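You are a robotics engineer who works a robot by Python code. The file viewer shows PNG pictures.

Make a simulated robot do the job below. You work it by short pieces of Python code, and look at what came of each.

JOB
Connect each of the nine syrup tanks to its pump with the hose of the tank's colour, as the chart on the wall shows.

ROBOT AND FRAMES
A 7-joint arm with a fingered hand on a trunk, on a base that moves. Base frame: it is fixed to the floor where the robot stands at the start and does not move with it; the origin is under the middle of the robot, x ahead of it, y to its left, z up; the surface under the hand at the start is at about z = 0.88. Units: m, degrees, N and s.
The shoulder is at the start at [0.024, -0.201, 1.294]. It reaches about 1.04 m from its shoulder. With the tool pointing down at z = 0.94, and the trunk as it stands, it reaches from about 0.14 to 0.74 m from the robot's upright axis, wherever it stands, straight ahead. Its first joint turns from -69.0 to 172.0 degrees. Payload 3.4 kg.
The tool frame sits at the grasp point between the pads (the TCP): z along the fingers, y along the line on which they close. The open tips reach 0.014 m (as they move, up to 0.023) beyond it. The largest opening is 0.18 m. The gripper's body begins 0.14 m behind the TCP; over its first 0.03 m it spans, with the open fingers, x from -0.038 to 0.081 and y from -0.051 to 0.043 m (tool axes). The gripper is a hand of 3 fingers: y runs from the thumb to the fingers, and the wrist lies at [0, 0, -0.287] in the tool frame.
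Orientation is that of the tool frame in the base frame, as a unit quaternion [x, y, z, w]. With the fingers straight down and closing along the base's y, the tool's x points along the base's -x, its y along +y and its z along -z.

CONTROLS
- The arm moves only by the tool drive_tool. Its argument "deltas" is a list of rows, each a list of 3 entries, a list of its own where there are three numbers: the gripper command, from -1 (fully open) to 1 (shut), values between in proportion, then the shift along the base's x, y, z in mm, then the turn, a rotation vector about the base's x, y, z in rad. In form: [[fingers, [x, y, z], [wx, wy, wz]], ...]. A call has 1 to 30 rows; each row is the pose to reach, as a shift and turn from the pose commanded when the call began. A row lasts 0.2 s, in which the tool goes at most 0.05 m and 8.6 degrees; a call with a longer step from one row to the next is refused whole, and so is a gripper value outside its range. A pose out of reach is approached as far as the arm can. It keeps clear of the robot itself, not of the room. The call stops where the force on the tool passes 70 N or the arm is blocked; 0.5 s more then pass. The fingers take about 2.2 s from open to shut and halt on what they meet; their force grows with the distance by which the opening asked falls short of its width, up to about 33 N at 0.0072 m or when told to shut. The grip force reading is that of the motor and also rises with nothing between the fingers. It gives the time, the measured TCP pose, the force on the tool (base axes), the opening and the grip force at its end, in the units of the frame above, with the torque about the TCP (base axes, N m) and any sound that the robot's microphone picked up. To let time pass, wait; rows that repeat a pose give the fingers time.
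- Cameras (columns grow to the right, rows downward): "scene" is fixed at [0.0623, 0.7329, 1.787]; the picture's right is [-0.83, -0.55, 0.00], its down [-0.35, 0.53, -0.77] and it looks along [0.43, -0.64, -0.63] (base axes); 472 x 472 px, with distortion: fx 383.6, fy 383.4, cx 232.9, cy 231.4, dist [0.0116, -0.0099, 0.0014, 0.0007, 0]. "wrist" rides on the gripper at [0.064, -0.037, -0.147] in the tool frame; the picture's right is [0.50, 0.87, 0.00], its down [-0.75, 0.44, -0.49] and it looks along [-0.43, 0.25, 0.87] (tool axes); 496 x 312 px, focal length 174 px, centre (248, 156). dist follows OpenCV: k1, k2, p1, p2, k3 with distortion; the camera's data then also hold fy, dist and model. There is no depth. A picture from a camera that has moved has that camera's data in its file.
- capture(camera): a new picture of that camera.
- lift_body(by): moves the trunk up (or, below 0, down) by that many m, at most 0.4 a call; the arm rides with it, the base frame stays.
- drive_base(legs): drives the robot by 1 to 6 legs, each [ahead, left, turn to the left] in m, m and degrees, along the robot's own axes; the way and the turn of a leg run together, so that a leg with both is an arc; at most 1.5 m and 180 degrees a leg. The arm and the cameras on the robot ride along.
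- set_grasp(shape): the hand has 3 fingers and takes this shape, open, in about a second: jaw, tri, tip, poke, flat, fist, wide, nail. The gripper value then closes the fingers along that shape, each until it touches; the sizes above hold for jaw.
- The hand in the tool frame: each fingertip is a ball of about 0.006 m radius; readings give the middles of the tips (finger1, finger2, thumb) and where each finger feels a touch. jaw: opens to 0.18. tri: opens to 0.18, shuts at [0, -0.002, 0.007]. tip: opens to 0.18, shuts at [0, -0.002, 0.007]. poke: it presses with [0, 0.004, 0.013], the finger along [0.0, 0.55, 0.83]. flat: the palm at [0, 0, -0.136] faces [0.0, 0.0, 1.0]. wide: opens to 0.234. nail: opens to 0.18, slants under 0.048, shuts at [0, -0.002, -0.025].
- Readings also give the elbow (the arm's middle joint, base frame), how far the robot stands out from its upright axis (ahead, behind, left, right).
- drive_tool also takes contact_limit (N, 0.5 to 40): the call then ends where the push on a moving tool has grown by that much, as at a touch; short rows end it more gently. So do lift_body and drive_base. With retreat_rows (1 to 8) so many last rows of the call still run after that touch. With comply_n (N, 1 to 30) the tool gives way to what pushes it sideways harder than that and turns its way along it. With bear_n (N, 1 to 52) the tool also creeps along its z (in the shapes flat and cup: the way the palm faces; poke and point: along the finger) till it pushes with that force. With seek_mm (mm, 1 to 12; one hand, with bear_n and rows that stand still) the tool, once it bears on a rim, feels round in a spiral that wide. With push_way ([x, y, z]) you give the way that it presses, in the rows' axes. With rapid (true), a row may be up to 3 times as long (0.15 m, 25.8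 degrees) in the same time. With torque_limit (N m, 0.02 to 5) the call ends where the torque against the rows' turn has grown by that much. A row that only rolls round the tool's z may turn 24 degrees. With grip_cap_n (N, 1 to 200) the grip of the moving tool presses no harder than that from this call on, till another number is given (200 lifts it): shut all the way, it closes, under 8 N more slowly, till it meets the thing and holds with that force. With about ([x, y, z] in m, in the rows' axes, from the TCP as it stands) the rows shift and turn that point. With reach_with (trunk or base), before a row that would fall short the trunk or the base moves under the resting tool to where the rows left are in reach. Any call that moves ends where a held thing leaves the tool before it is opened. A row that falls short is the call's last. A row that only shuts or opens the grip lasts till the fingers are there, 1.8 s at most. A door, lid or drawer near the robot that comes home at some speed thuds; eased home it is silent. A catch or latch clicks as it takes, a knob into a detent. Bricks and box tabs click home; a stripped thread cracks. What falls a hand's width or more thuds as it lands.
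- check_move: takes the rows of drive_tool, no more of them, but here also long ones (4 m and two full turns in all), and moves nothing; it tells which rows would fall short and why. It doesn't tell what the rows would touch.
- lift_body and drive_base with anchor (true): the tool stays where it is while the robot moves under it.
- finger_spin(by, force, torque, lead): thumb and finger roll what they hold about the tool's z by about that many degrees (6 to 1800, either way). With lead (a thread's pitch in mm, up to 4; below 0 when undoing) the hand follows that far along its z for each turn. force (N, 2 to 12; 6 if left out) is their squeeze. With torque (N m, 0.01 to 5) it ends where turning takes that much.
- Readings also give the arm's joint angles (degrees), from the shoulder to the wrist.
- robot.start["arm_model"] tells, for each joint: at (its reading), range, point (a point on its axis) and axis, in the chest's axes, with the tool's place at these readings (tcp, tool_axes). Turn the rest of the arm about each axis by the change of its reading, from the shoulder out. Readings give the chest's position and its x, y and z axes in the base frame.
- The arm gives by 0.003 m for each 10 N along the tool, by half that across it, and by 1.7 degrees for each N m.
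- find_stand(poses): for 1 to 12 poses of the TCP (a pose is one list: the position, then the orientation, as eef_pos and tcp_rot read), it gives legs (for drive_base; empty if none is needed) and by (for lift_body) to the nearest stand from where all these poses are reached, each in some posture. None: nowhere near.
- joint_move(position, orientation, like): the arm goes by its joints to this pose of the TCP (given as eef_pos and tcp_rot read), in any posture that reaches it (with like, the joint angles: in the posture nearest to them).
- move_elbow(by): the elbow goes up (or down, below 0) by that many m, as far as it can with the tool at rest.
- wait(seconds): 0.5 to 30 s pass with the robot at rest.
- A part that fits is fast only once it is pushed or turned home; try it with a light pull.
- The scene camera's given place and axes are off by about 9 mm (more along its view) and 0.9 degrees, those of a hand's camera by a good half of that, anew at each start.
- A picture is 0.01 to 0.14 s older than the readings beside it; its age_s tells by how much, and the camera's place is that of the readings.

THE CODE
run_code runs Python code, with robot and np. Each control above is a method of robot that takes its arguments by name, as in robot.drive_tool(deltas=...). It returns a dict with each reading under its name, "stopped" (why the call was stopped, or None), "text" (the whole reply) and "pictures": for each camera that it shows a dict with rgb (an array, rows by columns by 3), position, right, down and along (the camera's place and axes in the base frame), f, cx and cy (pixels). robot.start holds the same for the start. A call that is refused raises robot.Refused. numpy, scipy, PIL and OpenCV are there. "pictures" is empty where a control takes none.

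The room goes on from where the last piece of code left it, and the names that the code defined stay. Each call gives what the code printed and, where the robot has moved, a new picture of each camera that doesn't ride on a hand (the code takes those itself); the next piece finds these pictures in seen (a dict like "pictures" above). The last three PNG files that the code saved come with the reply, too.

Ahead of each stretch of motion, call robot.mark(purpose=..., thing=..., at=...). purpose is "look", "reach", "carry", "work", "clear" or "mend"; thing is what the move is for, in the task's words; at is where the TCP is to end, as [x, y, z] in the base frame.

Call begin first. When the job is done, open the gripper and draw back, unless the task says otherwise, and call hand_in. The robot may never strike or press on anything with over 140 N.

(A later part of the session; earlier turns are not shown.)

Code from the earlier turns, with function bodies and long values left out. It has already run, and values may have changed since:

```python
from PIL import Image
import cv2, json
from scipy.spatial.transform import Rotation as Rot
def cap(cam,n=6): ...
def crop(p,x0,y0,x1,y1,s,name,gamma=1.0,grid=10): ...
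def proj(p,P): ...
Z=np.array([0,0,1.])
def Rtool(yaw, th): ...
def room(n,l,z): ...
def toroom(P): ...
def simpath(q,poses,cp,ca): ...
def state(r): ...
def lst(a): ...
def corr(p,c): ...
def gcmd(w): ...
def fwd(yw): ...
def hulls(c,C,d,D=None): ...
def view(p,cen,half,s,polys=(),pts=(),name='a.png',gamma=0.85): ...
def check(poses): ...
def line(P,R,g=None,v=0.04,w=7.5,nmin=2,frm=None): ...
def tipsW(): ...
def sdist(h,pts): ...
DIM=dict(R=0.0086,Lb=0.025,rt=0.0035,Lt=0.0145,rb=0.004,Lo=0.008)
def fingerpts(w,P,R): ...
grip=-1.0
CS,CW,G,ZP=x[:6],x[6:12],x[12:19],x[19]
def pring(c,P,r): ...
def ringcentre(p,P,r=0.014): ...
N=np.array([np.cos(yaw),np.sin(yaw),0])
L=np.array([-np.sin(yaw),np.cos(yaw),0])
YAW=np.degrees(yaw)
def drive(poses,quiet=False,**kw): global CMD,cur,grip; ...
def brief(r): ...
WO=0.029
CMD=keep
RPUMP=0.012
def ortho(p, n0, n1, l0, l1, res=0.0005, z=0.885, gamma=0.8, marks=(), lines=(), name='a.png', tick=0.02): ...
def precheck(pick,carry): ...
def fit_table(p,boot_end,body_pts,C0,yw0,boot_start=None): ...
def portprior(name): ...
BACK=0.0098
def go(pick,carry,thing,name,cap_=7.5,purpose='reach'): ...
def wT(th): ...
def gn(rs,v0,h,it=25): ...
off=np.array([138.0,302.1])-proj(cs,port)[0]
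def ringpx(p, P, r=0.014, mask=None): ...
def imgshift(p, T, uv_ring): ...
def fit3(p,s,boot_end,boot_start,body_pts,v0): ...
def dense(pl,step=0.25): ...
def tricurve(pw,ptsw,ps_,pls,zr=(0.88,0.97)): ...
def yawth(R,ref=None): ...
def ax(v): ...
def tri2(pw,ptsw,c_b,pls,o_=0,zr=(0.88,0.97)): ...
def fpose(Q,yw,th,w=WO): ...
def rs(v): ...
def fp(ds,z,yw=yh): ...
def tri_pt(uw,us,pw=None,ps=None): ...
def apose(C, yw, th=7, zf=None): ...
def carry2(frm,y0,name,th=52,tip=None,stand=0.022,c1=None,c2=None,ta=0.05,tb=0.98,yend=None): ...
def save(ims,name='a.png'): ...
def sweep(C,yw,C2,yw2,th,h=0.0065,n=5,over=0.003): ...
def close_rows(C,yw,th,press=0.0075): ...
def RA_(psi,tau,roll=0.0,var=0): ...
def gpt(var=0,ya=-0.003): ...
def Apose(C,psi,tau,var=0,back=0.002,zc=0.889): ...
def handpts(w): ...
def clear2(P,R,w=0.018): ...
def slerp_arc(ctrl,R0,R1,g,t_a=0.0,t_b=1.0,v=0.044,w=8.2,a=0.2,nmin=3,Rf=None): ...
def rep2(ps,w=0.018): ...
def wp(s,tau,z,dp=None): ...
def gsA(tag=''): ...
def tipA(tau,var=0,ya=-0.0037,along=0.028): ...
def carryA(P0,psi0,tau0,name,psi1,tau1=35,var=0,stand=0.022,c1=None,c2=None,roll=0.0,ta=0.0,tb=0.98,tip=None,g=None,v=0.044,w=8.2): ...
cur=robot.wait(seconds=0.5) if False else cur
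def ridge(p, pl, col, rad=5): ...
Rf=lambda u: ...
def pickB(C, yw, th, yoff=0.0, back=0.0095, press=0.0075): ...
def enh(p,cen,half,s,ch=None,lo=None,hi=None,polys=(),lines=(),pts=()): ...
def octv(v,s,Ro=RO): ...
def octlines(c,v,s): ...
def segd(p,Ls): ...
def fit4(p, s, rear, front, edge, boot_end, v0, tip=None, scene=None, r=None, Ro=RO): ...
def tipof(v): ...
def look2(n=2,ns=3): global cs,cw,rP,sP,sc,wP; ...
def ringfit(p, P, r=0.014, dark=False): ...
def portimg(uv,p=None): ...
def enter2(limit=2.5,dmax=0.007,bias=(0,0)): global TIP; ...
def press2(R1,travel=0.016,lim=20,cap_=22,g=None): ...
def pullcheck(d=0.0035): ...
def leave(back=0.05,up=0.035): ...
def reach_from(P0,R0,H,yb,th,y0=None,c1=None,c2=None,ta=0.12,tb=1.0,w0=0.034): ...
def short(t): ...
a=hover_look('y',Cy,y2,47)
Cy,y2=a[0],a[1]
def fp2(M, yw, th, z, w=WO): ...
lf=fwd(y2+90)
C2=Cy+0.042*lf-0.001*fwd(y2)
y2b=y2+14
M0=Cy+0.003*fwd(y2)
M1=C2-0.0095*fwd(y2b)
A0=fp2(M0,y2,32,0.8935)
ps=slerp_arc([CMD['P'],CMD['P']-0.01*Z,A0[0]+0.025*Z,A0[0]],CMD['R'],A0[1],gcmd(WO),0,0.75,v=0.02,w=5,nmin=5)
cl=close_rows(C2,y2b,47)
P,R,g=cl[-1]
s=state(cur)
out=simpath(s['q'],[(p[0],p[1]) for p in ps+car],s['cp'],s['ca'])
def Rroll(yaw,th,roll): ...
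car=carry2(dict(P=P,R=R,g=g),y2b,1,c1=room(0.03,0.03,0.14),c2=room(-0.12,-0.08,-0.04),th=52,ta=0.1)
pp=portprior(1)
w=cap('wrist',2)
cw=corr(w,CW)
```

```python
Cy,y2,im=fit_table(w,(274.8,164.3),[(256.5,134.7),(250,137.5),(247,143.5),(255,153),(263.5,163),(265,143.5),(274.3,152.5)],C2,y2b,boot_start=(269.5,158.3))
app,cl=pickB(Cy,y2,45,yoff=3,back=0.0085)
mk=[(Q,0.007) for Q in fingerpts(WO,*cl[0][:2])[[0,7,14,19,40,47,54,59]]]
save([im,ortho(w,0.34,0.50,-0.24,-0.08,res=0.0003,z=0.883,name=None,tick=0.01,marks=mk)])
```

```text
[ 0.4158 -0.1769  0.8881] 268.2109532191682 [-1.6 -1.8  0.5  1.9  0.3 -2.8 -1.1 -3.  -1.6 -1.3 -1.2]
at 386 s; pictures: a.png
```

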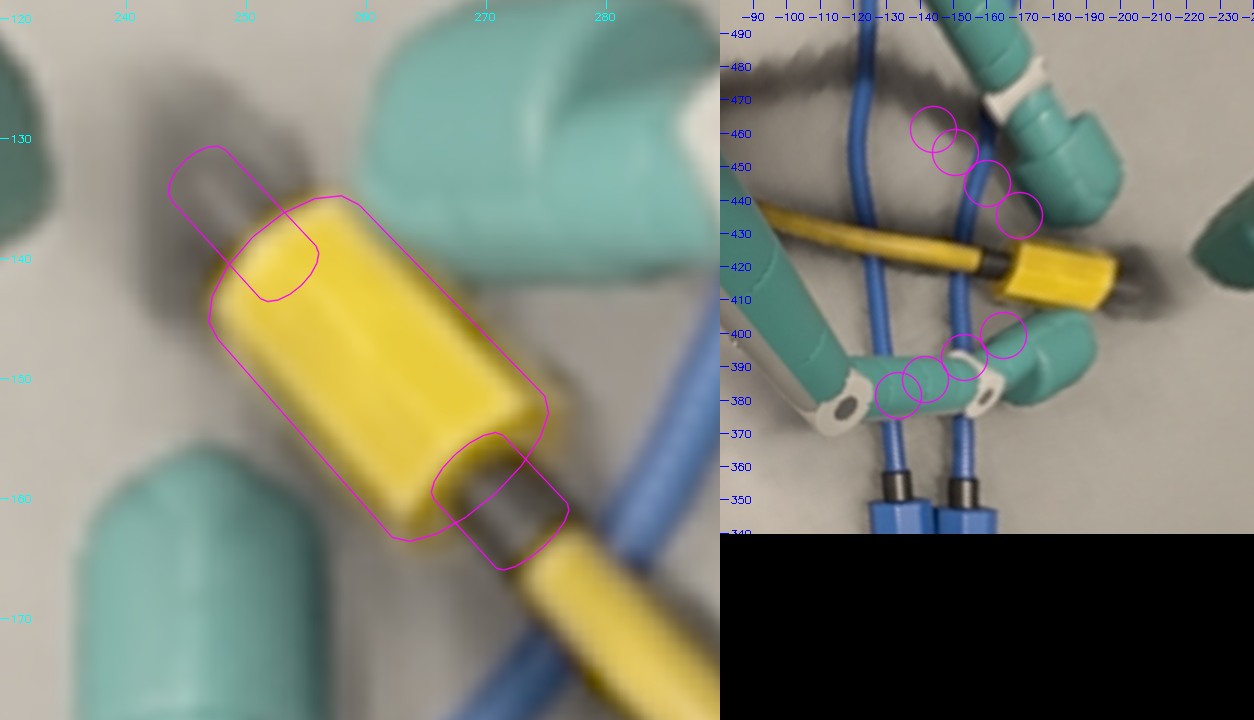

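```python
Pn,Rn,_=fp2(Cy+0.002*fwd(y2),y2,48,0.8868);g1=gcmd(0.014)
C3=Cy+0.017*fwd(y2);Pb,Rb,gb=fp2(C3-0.009*fwd(y2),y2+2,47,0.8885)
ps=[(Pn,Rn,grip),(Pn,Rn,g1),(Pn+0.006*fwd(y2),Rn,g1),(Pn+0.014*fwd(y2),Rn,g1),(Pn+0.017*fwd(y2),Rn,g1),(Pn+0.017*fwd(y2),Rn,gcmd(WO)),(Pn+0.012*fwd(y2)+0.001*Z,Rn,gb),(Pb,Rb,gb)]
r=drive(ps,grip_cap_n=5)
w=cap('wrist',2);cw=corr(w,CW)
save([view(w,(247,137),30,12,hulls(cw,C3,fwd(y2)),name=None,gamma=0.7),crop(w,190,90,320,210,6,None,0.7)])
```

```text
t=390.5 room [ 0.413  -0.1858  0.9024] err [-1.   0.9  1.4] F [ 0.2  0.4 -0.7] w 0.0294 gf 0.0 q [   4  -14   20  102  -62 -102  -92] elb [0.09 0.07 1.02]
at 391 s; pictures: scene, a.png
```

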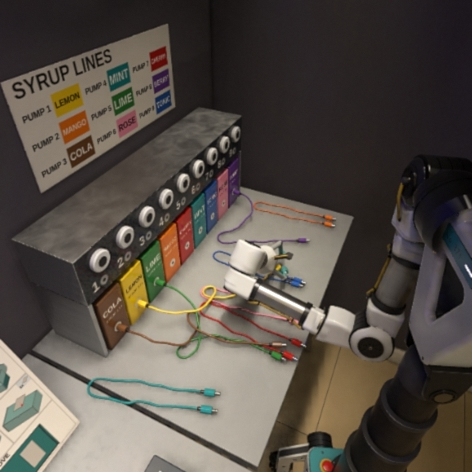

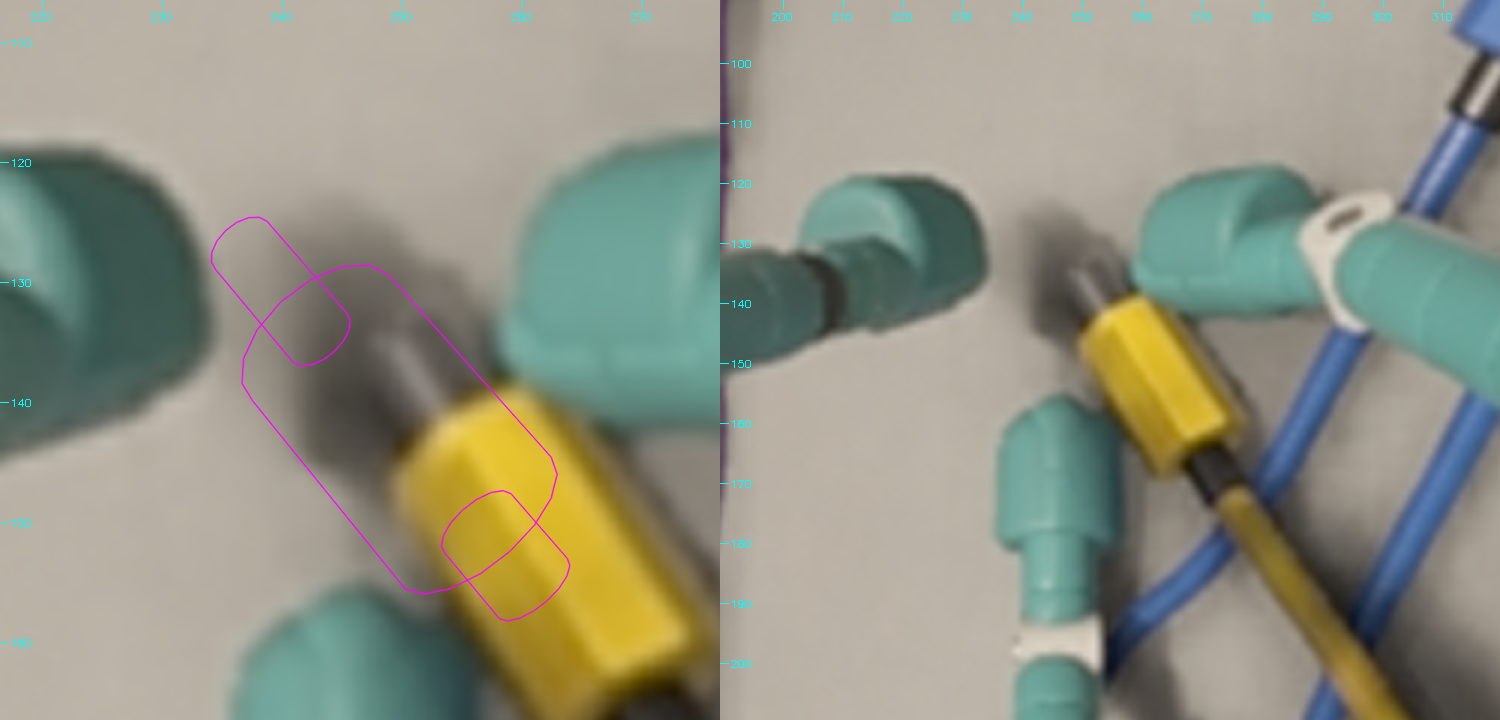

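```python
Cy,y2,im=fit_table(w,(274.8,171),[(259,138.7),(253,141),(249.5,147),(256,158),(262.5,168.5),(267,148),(275.3,160)],Cy,y2,boot_start=(270.3,164.7))
Ce=Cy-0.0085*fwd(y2)+BACK*fwd(y2+3)
cl=close_rows(Ce,y2+3,45);P0=CMD['P'].copy();Pt,Rt=cl[0][:2]
app=[(P0+(Pt-P0)*np.array([t,t,min(1,2*t)]),Rot.from_rotvec(Rot.from_matrix(Rt@CMD['R'].T).as_rotvec()*t).as_matrix()@CMD['R'],grip) for t in(0.2,0.6,0.9)]
r=drive(app+cl[:1]);print(toroom(tipsW()).round(4))
w=cap('wrist',2);cw=corr(w,CW)
save([view(w,(247,137),30,12,hulls(cw,Cy,fwd(y2)),name=None,gamma=0.7),crop(w,190,90,320,210,6,None,0.7)])
```

```text
[ 0.414  -0.173   0.8881] 262.48185651578007 [-1.4 -1.4  1.1  2.2 -0.4 -1.3 -0.2 -2.7 -1.6 -1.4 -1.6]
t=392.0 room [ 0.4144 -0.1664  0.8993] err [-1.7 -0.5  0.1] F [0.3 0.1 0.2] w 0.0295 gf 0.2 q [   7  -15   21  100  -63 -105  -90] elb [0.11 0.08 1.02]  
      touch [None, [-0.0161, 0.0137, 0.0145], None] tips [[0.0183, 0.0104, 0.0069], [-0.0179, 0.0106, 0.0064], [-0.0001, -0.021, 0.0069]]
[[ 0.3971 -0.1598  0.8871]
 [ 0.4325 -0.1674  0.8872]
 [ 0.4101 -0.1857  0.9092]]
at 392 s; pictures: scene, a.png
```

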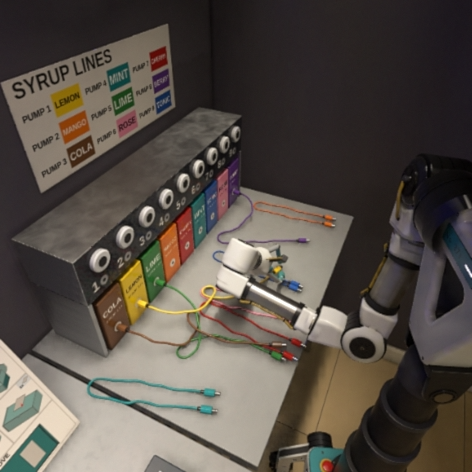

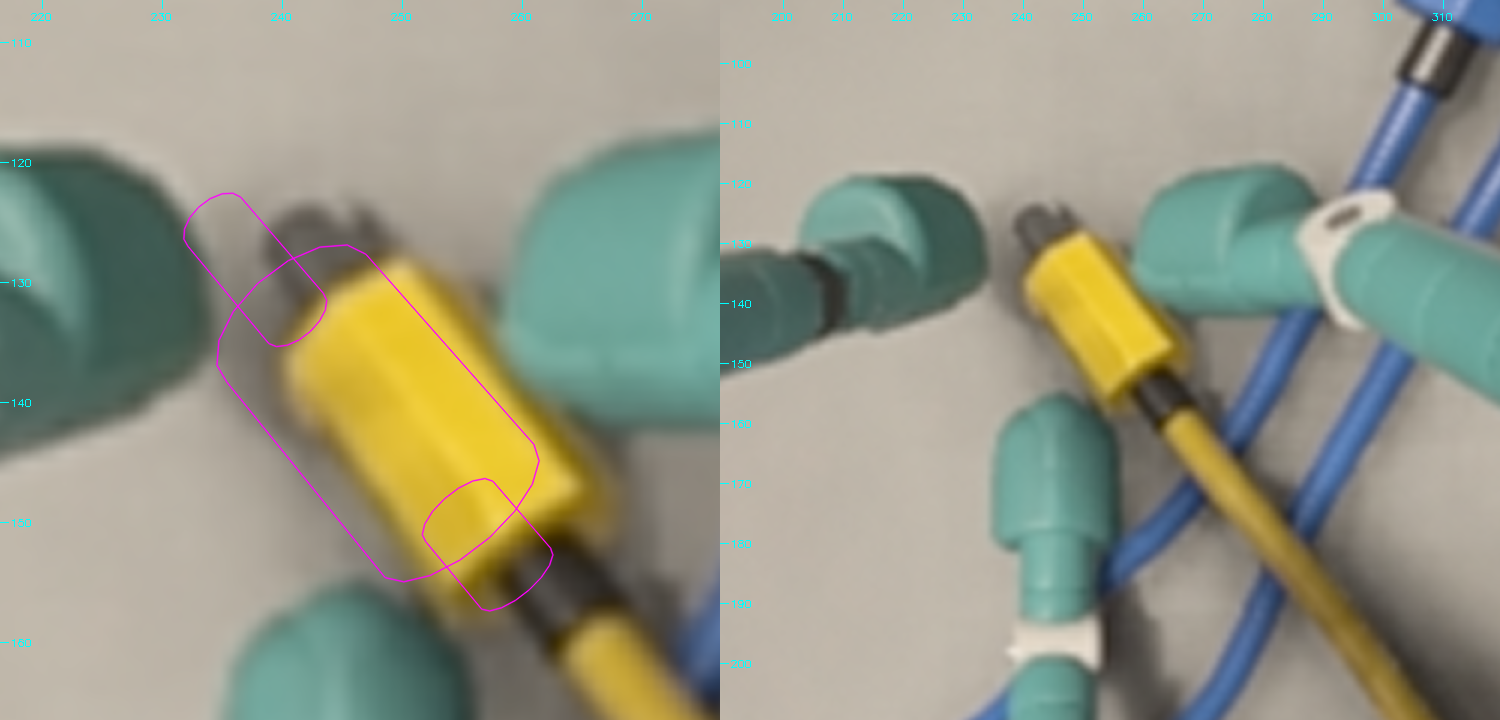

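```python
Cy,y2,im=fit_table(w,(265.7,159),[(249.5,128),(243.5,131.5),(240.3,137.5),(247,148),(254.5,158.3),(258,137.5),(266.8,148.3)],Cy,y2,boot_start=(261,153.2))
s=state(cur);Mf=tipsW()[:2].mean(0);print('fingers along/side',((Mf-Cy)@fwd(y2)*1e3).round(1),((Mf-Cy)@fwd(y2+90)*1e3).round(1))
Ce=Cy-0.0088*fwd(y2)+BACK*fwd(y2+3)+0.0007*fwd(y2+90)
cl=close_rows(Ce,y2+3,46);P,R,g=cl[-1];cl=[(0.5*(cl[0][0]+CMD['P']),R,grip)]+cl
car=carry2(dict(P=P,R=R,g=g),y2+3,1,c1=room(0.02,0.03,0.14),c2=room(-0.13,-0.07,-0.04),th=55,ta=0.1,stand=0.025)
if precheck(cl,car):
    ok=go(cl,car,"yellow hose's other plug to pump 1",1)
    port=portprior(1)
    wP=cap('wrist',2);sP=state(cur);rP=cur;sc=cap('scene',3);cs=corr(sc,CS);cw=corr(wP,CW)
    save([view(wP,(238,128),54,8,[pring(cw,port,0.0042),pring(cw,port,RPUMP)],name=None,gamma=0.6),view(sc,proj(cs,port-0.03*N)[0],36,12,[pring(cs,port,RPUMP)],name=None,gamma=0.7)],'p.png')
    save([enh(wP,(245,140),22,18)],'a.png')
```

```text
[ 0.4132 -0.1655  0.8881] 259.29889611813155 [-1.3 -0.7  2.1  1.2 -0.5 -0.8  0.8 -2.  -0.6 -1.1 -1.1]
fingers along/side -2.3 0.9
pick rows 7 carry rows 18 clear 0.052 0.000 | every row is in reach
t=394.1 room [ 0.4159 -0.157   0.8959] err [-0.6  1.3  3.7] F [-0.9 -0.4  5.6] w 0.0204 gf 6.9 q [   9  -15   22   96  -64 -106  -86] elb [0.12 0.09 1.03]  
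      touch [[0.0089, 0.0042, 0.0063], [-0.0084, 0.0039, 0.0054], [0.0008, -0.0113, 0.0095]] tips [[0.0131, 0.0045, 0.0058], [-0.0118, 0.0043, 0.0059], [0.0, -0.0136, 0.0065]]
   closed F y 4.4 halfx 12.4  T y -13.6  dy 18.0 dz 0.7 gf 6.9 touch [True, True, True]  W [0.8887 0.8887 0.9012]
t=398.5 room [0.6436 0.266  1.1235] err [ 0.9 -0.9 -1.9] F [-0.4  1.1  0.2] w 0.0142 gf 0.1 q [  22   -7  -28  109  -36  -90 -143] elb [0.21 0.09 1.05] STOP stopped in row 18: the held thing left the tool; the commanded pose is now  
   carried F y 6.5 halfx 12.0  T y -14.2  dy 20.7 dz 0.5 gf 0.1 touch []  W [1.1139 1.1138 1.1305]
at 399 s; pictures: scene, p.png, a.png
```

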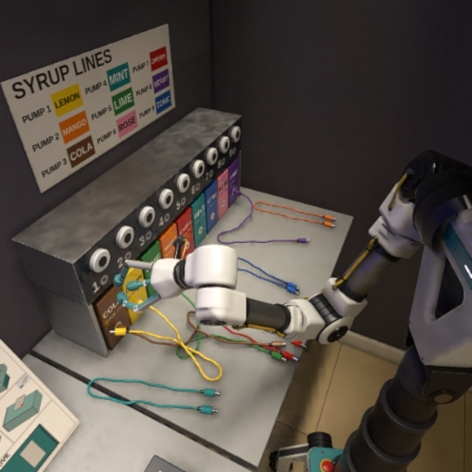

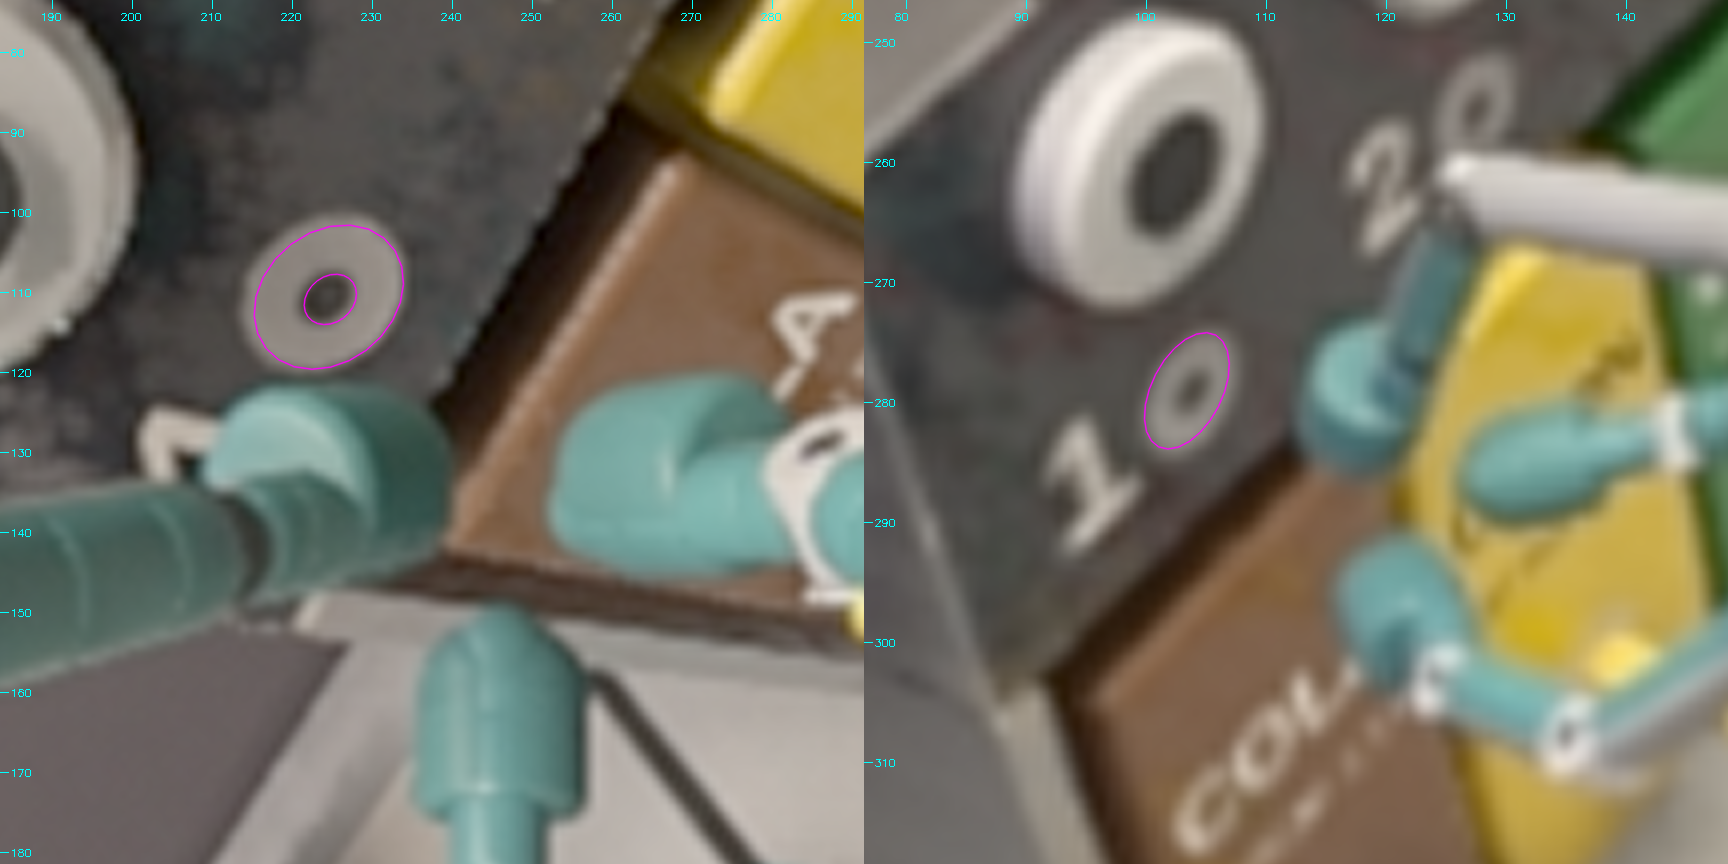

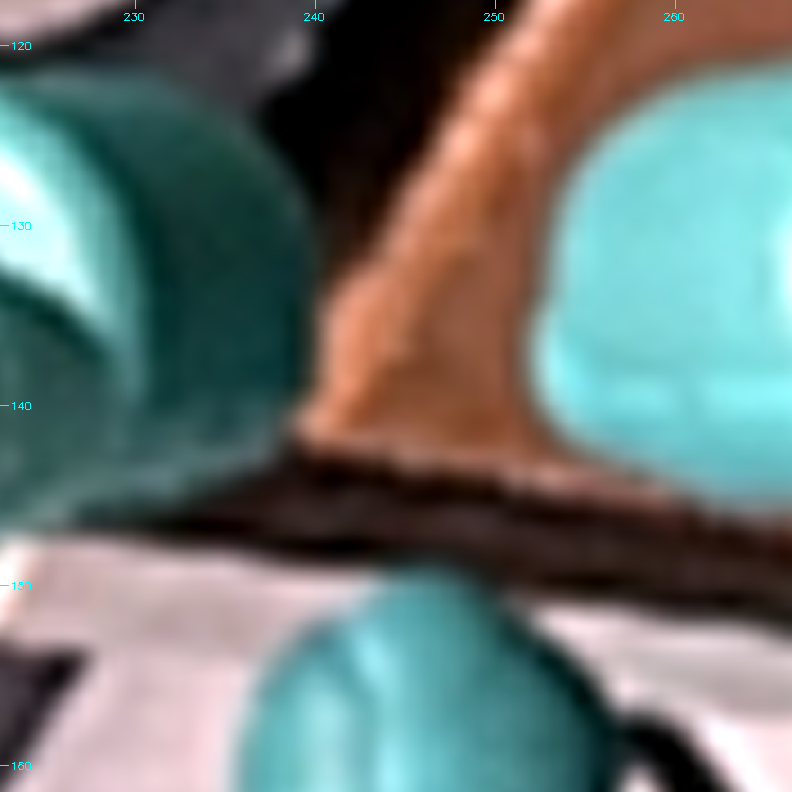

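```python
w=cap('wrist',3);sc=cap('scene',6);cs=corr(sc,CS)
Image.fromarray(cv2.resize(np.clip(255*(w['rgb']/255)**0.7,0,255).astype(np.uint8),None,fx=2.6,fy=2.6,interpolation=cv2.INTER_CUBIC)).save('w.png')
crop(sc,95,270,315,420,6,'b.png',0.8,grid=20);
rc=ringcentre(w,portprior(1),0.0135);print(rc)
```

```text
(array([224.2005, 110.4882]), array([-0.6143, -0.4759]), np.float64(-0.38836948599075255), 1.0, np.float64(0.20218719945657634))
at 399 s; pictures: w.png, b.png
```

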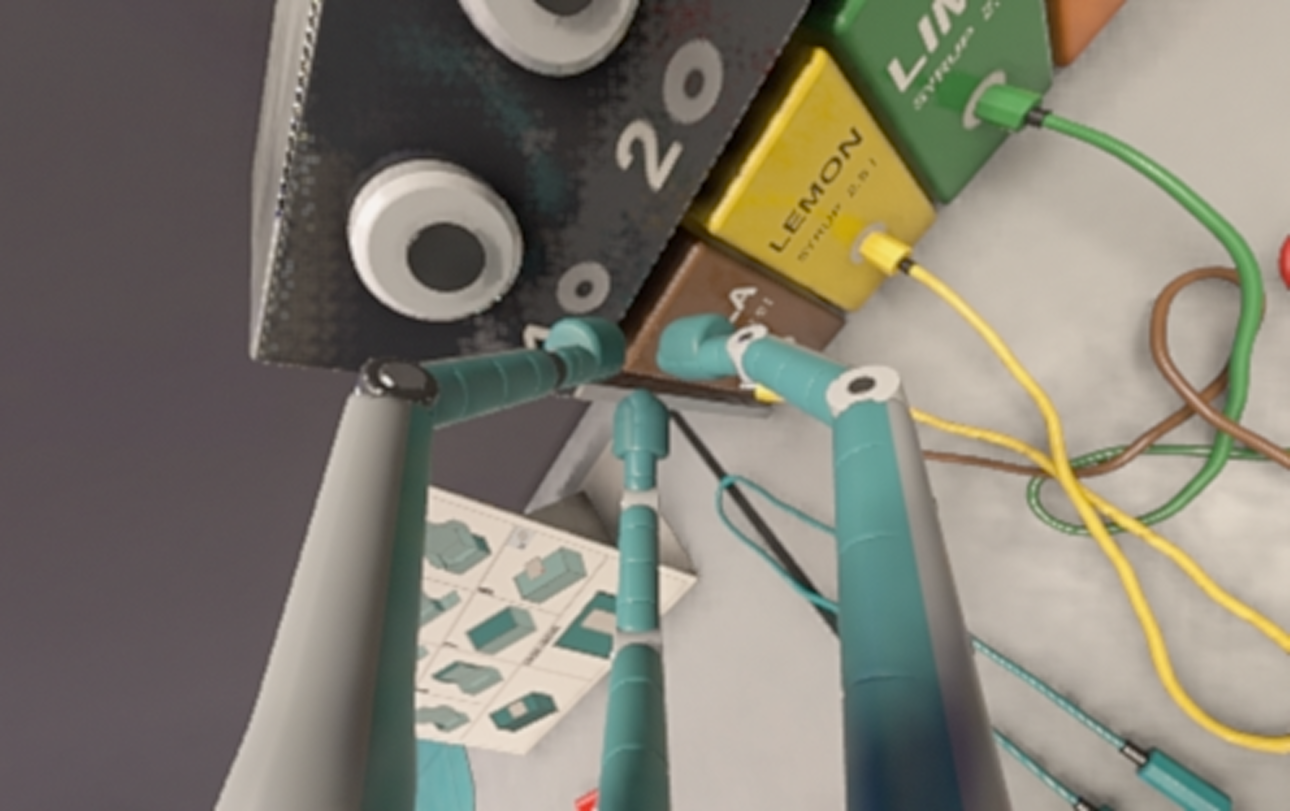

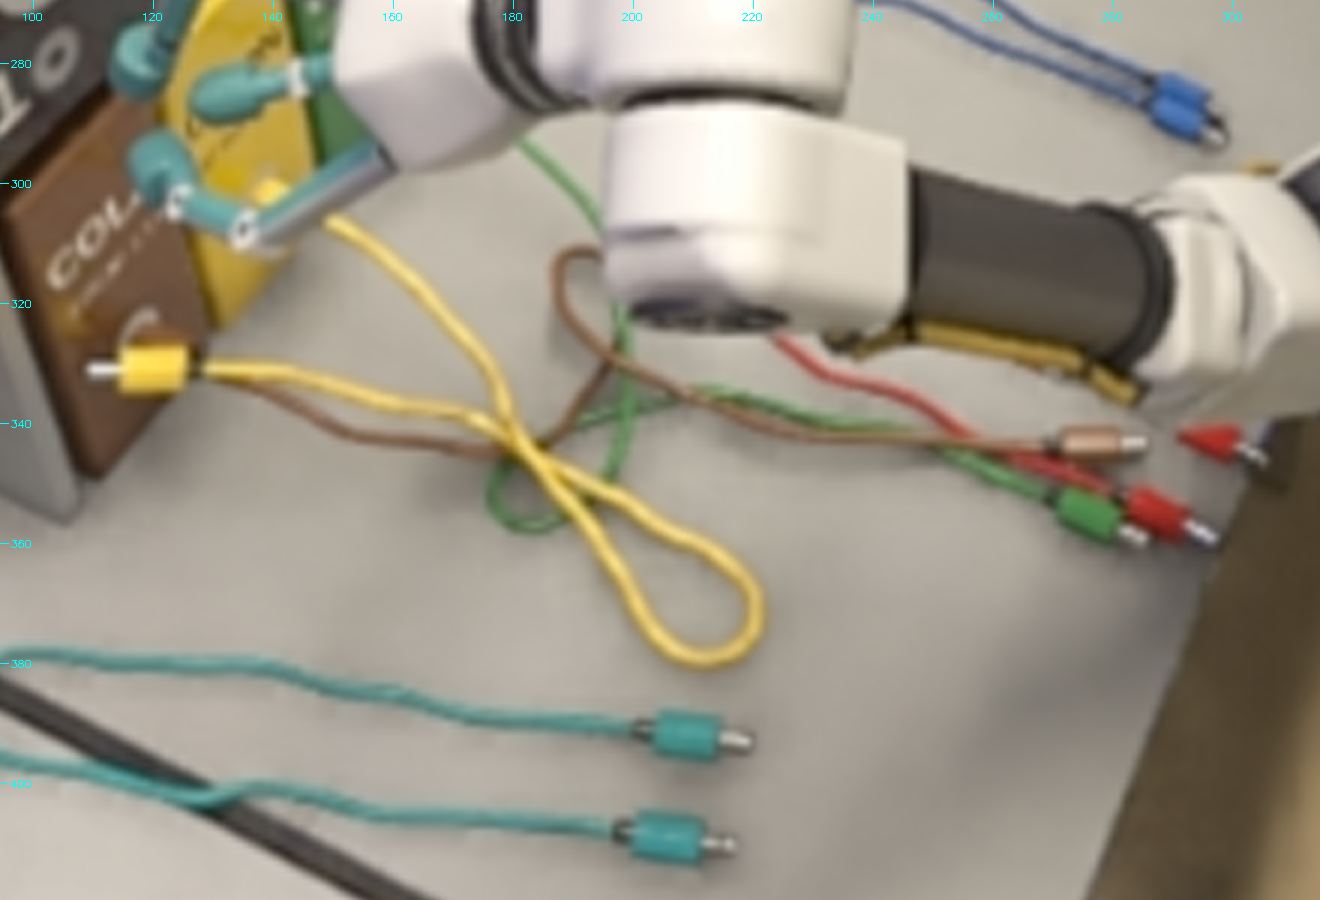

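```python
RPUMP=0.013
robot.mark(purpose='mend',thing='yellow hose plug that fell',at=lst(room(0.64,0.28,1.0)))
P=CMD['P']+room(-0.025,0.015,-0.09);R=Rtool(YAW+15,62)
ps=line(P,R,g=gcmd(0.075),v=0.03,w=5);rep2(ps,0.075)
r=drive(ps)
w=cap('wrist',3);sc=cap('scene',6);cs=corr(sc,CS)
Image.fromarray(cv2.resize(np.clip(255*(w['rgb']/255)**0.7,0,255).astype(np.uint8),None,fx=2.6,fy=2.6,interpolation=cv2.INTER_CUBIC)).save('w.png')
crop(sc,100,305,150,350,16,'b.png',0.8,grid=10);
```

```text
rows 5 clear face/head/table/wall [0.031 0.013 0.126 0.815] | every row is in reach
t=400.6 room [0.6183 0.2807 1.0341] err [ 0.6 -1.2 -1.3] F [ 0.6 -0.1 -0.3] w 0.0738 gf 0.0 q [   6    4  -31  112  -31  -66 -140] elb [ 0.15 -0.02  1.01]
at 401 s; pictures: scene, w.png, b.png
```

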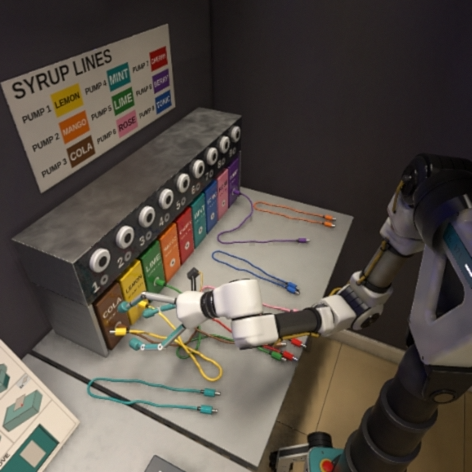

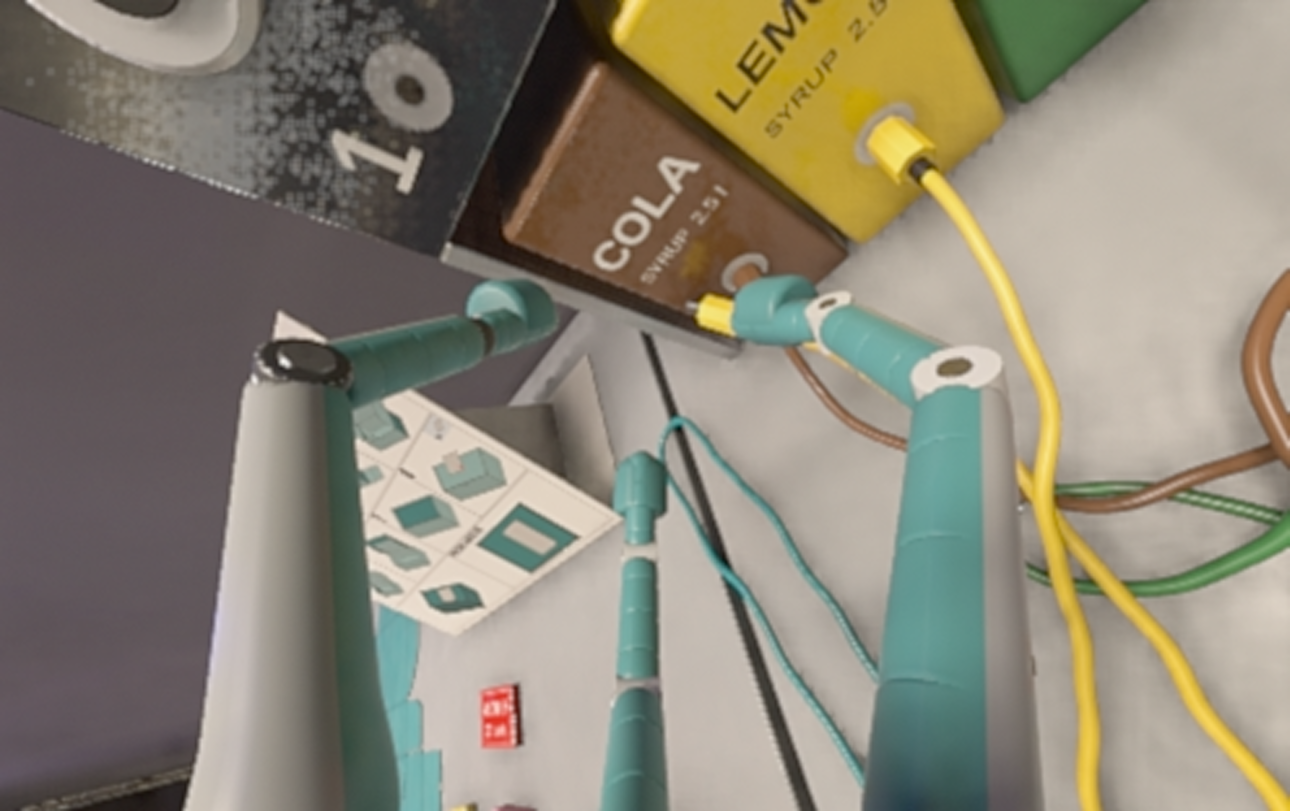

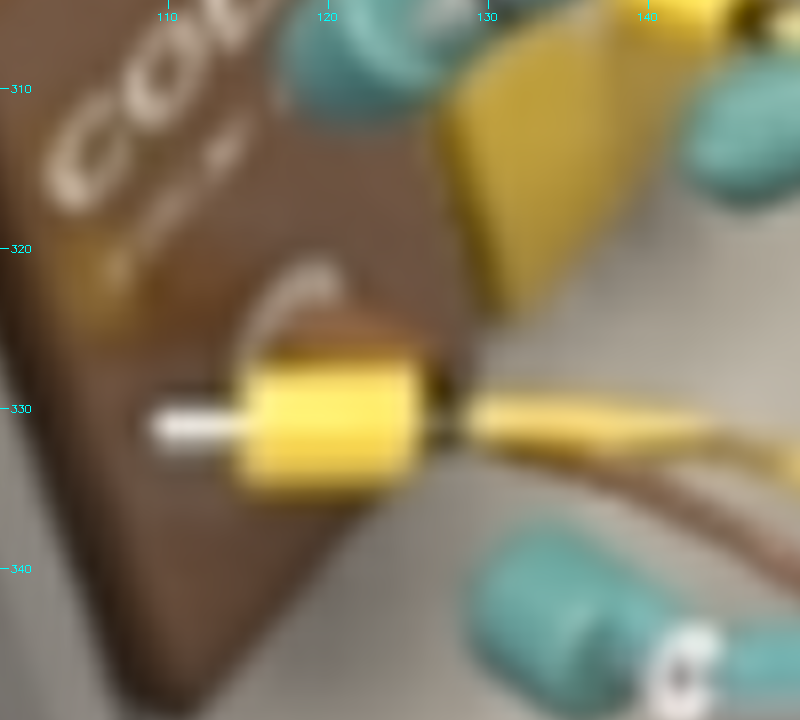

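```python
cw=corr(w,CW);ps_=proj(cs,portprior('cola'))[0];print('cola port scene',ps_+off,'wrist',proj(cw,portprior('cola'))[0])
save([enh(w,(280,120),24,16),enh(w,(322,140),24,16)],'a.png')
Tt=tri_pt((264.6,118),(109.2,331.1),w);Tf=tri_pt((270.5,120),(114.8,331.1),w)
Hh=tri2(w,[(312,133.5),(322,139),(332,145)],cs,[(128.7,330.8),(136,331),(143,332),(150,334),(158,336.5)],off,zr=(0.9,1.0))
```

```text
cola port scene [117.5217 325.6872] wrist [286.0158 105.5033]
[0.7049 0.2979 0.9583] gap 0.6
[0.694  0.2905 0.9572] gap 0.7
(312, 133.5) [0.6431 0.2538 0.938 ] 0.09 width 0.004
(322, 139) [0.6306 0.248  0.9335] 0.12 width 0.0035
(332, 145) [0.6191 0.2433 0.9275] 0.13 width 0.0035
at 401 s; pictures: a.png
```

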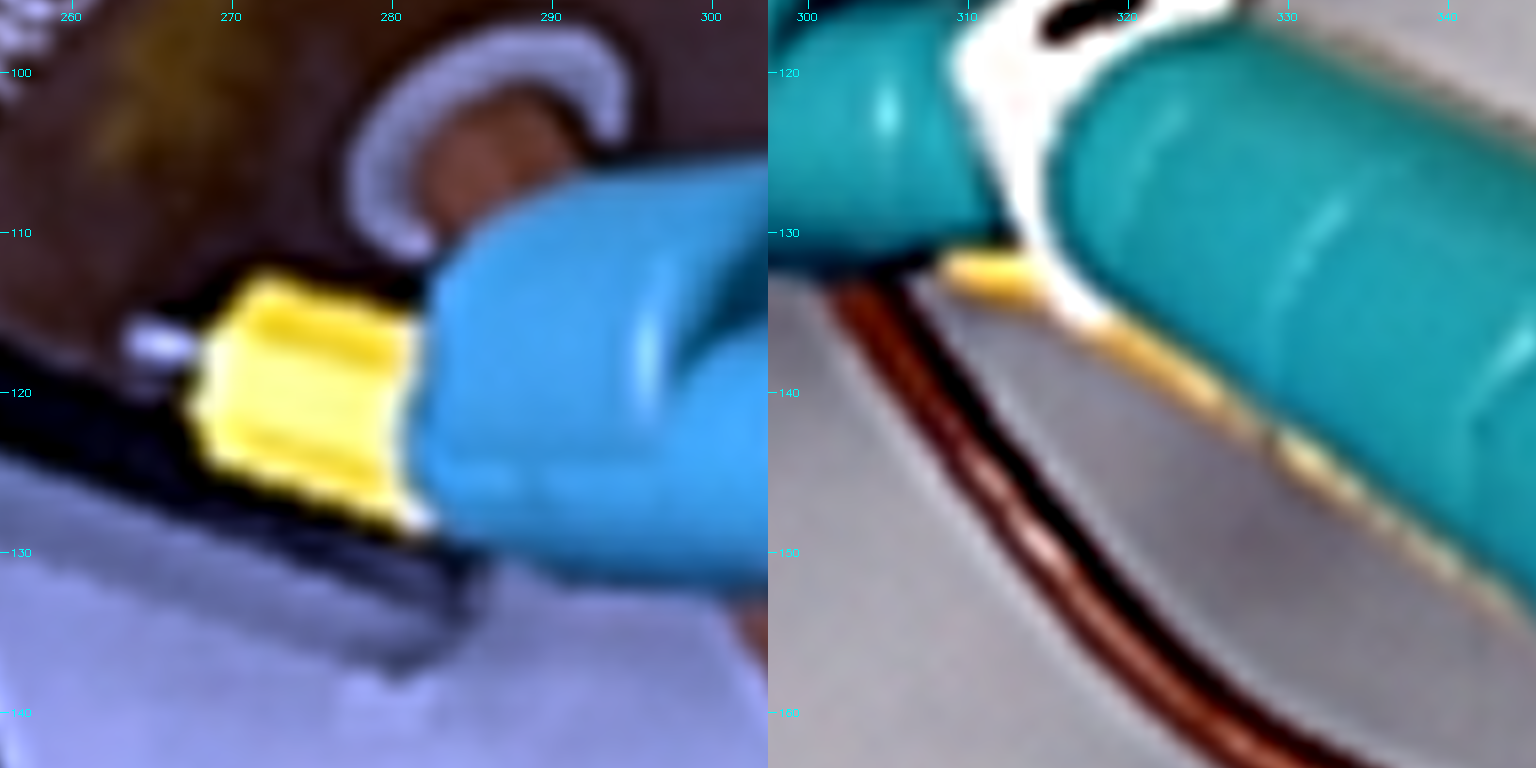

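```python
o_=np.array([117.6,325.7])-proj(cs,portprior('cola'))[0];o_=off
def rsY(u):
    C,d=ax(u);h=hulls(cw,C,d,dict(DIM,R=0.0086));hs=[k+off for k in hulls(cs,C,d,dict(DIM,R=0.0086))]
    return np.r_[sdist(h[0],np.array([(272,113),(277,114),(281,115.3),(267.4,120.8),(269.2,124.6),(275,126.8),(281,128.6),(269.3,116)],float))/0.5,
      (proj(cw,C+0.0255*d)[0]-[265.3,118.0])/0.8,(proj(cs,C+0.0255*d)[0]+off-[109.6,331.5])/0.5,(proj(cs,C-0.0204*d)[0]+off-[128.6,331.0])/0.6,
      sdist(hs[0],np.array([(117,327.4),(123,327.3),(117,335),(123,334.9)],float))/0.6]
u,res,S=gn(rsY,np.r_[room(0.6845,0.2835,0.9535),YAW+35,12],[2e-4]*3+[0.5,0.5]);Cy,dy_=ax(u);print(toroom(Cy),u[3]-YAW,u[4],res.round(1),np.sqrt(np.diag(S)).round(4))
def graspR(C,d,the,roll,back,h,w):
    up=Z-d*d[2];up/=np.linalg.norm(up);up=Rot.from_rotvec(d*np.radians(roll)).apply(up);s,c=np.sin(np.radians(the)),np.cos(np.radians(the))
    z=s*d-c*up;y=-c*d-s*up;R=np.stack([np.cross(y,z),y,z],1)
    return C-back*d-h*up-R@np.array([0,0.0068,0.0065]),R      # closed fingers' midpoint is h under the axis
def segdist(Q,A,B):
    t=np.clip((Q-A)@(B-A)/((B-A)@(B-A)),0,1);return np.linalg.norm(Q-A-t[:,None]*(B-A),axis=1)
pc=portprior('cola')
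for the in(58,66):
  for roll in(-30,-40,-50):
    P,R=graspR(Cy,dy_,the,roll,0.005,0.0055,0);out=[]
    for w_ in(0.027,0.014):
        H_,rad=handpts(w_);Q=H_@R.T+P
        out+=[(segdist(Q,pc-0.002*N,pc-0.027*N)-0.0085-rad).min(),(segdist(Q,pc-0.03*N,pc-0.11*N-0.008*Z-0.003*L)-0.0025-rad).min(),(segdist(Q[[0,24,48]],Cy-0.012*dy_,Cy+0.012*dy_)-0.0083-0.006).min()]
    print(the,roll,(np.array(out)*1e3).round(1),clear2(P,R,0.027).round(3),yawth(R,370))
save([enh(w,(280,120),24,16,polys=hulls(cw,Cy,dy_)),view(sc,(120,331),16,24,[k+off for k in hulls(cs,Cy,dy_)],name=None)],'a.png')
```

```text
[0.6859 0.2825 0.9525] 36.08312266487091 11.418839248130018 [ 1.3  1.4  1.   1.   0.2  0.5  0.2  0.1 -0.4 -0.9 -0.9 -0.8 -1.7 -0.8  0.1 -0.   1.3  1.4] [0.0007 0.0005 0.0008 2.0062 3.5367]
58 -30 [-3.1  7.8  2.7 -2.8  6.6 -2.8] [0.009 0.129 0.033 0.784] (np.float64(398.3132480024404), np.float64(73.6237723823158))
58 -40 [ 0.1  9.9  2.7 -0.7  8.3 -2.8] [0.01  0.143 0.024 0.804] (np.float64(395.4019578686832), np.float64(76.70232269866973))
58 -50 [ 3.2 11.3  2.7  1.4  9.  -2.8] [0.011 0.154 0.016 0.822] (np.float64(391.5583210813184), np.float64(80.44542536684652))
66 -30 [-3.2  8.7  4.5 -2.8  6.3 -1.5] [0.009 0.143 0.023 0.762] (np.float64(398.3132480024404), np.float64(80.53712065187528))
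66 -40 [ 0.1 10.9  4.5 -0.7  8.1 -1.5] [0.01  0.154 0.015 0.777] (np.float64(395.4019578686832), np.float64(82.84536930489999))
66 -50 [ 3.1 11.5  4.5  1.5  8.7 -1.5] [0.011 0.168 0.008 0.791] (np.float64(391.5583210813184), np.float64(85.67540063287255))
at 401 s; pictures: a.png
```

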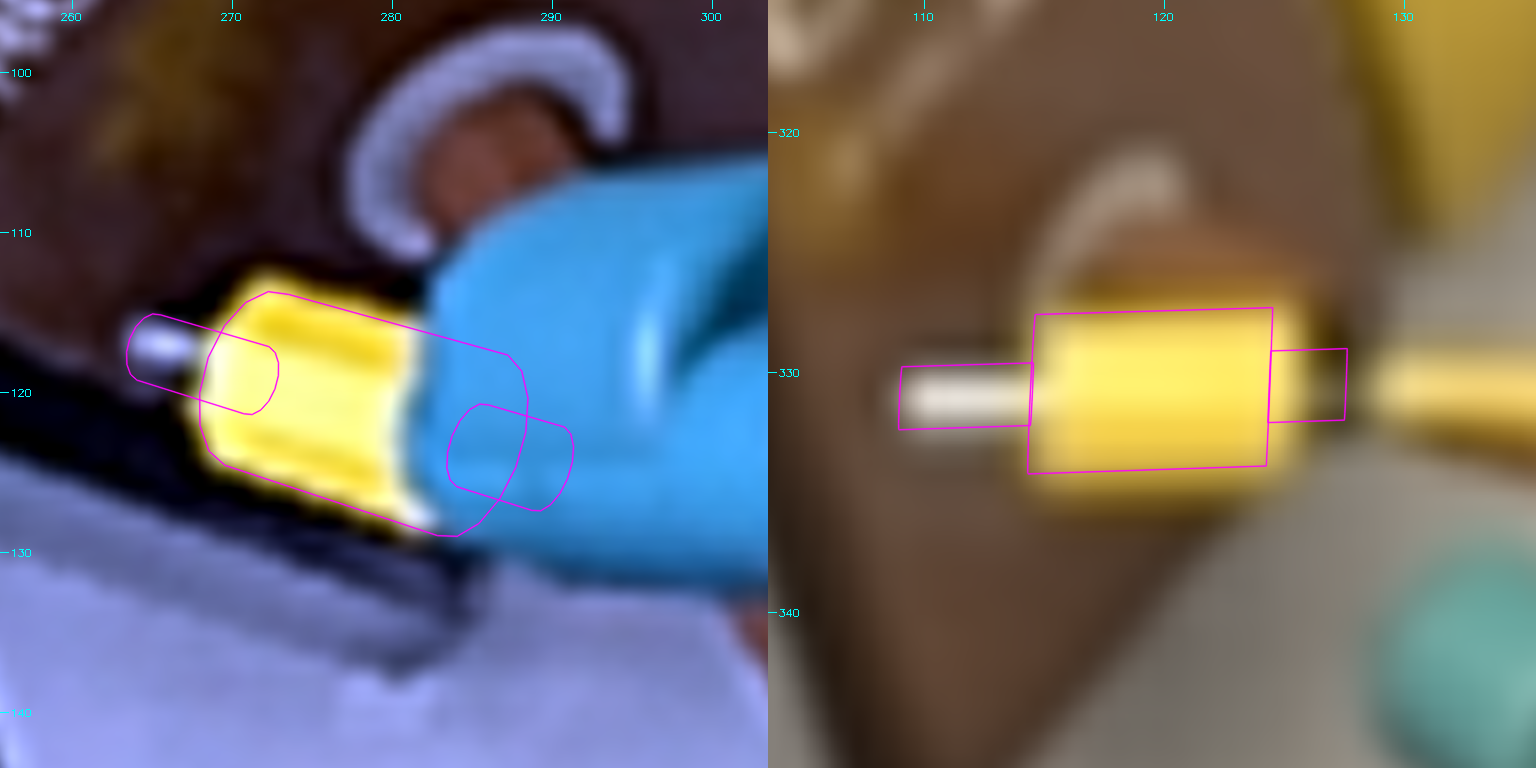

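```python
THE,ROLL=54,-48
Pg,Rg=graspR(Cy,dy_,THE,ROLL,0.005,0.005,0);print(yawth(Rg,370),clear2(Pg,Rg,0.031).round(3))
r=robot.move_elbow(by=0.22);cur=r;brief(r)
def resync():
    global CMD
    k='fingertips at the last pose, as now bent (base frame)';s=state(cur)
    CMD=dict(P=np.array(robot.check_move(deltas=[[grip,[0,0,0],[0,0,0]]])[k]).mean(0)-s['R']@np.mean(cur['fingertips'],0),R=CMD['R'])
print(toroom(state(cur)['P']-CMD['P'])*1e3)
Pp=Pg-0.022*Rg[:,2]-0.006*Rg[:,1]
ps=slerp_arc([CMD['P'],CMD['P']-0.015*Z,Pp-0.02*Rg[:,2]-0.015*Rg[:,1],Pp],CMD['R'],Rg,gcmd(0.036),0,0.8,v=0.025,w=8)
rep2(ps+[(Pg,Rg,grip)],0.036)
```

```text
(np.float64(392.43327359321825), np.float64(76.97647084699507)) [0.011 0.145 0.021 0.834]
t=403.0 room [0.6186 0.2805 1.034 ] err [ 0.9 -1.4 -1.4] F [ 1.   0.7 -0.2] w 0.0738 gf 0.1 q [  60   40 -102  116   -8  -83  -76] elb [ 0.41 -0.14  1.23]  
[ 0.8791 -1.4075 -1.4336]
rows 11 clear face/head/table/wall [0.011 0.092 0.02  0.817] | every row is in reach
at 403 s; pictures: scene
```

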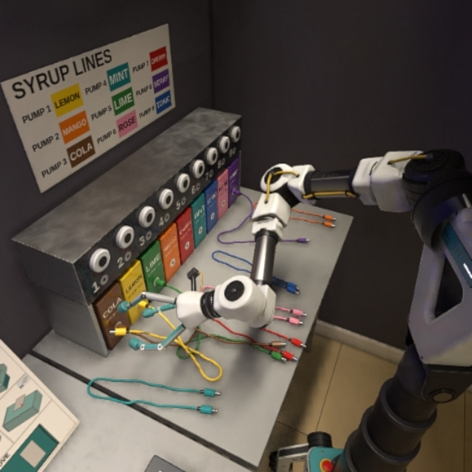

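```python
robot.mark(purpose='mend',thing='yellow hose plug that fell',at=lst(Pg))
r=drive(ps)
w=cap('wrist',2);sc=cap('scene',3);cs=corr(sc,CS);cw=corr(w,CW)
save([enh(w,proj(cw,Cy)[0],30,13,polys=hulls(cw,Cy,dy_)+hulls(cw,pc-0.0145*N,N)),view(sc,(122,329),24,16,[k+off for k in hulls(cs,Cy,dy_)],name=None)],'a.png')
```

```text
t=405.4 room [0.6572 0.2817 0.9614] err [-0.4 -0.5 -1.5] F [-0.6  0.4  0. ] w 0.0357 gf 0.1 q [  63   28 -122   93  -20  -86  -99] elb [ 0.42 -0.07  1.22]
at 405 s; pictures: scene, a.png
```

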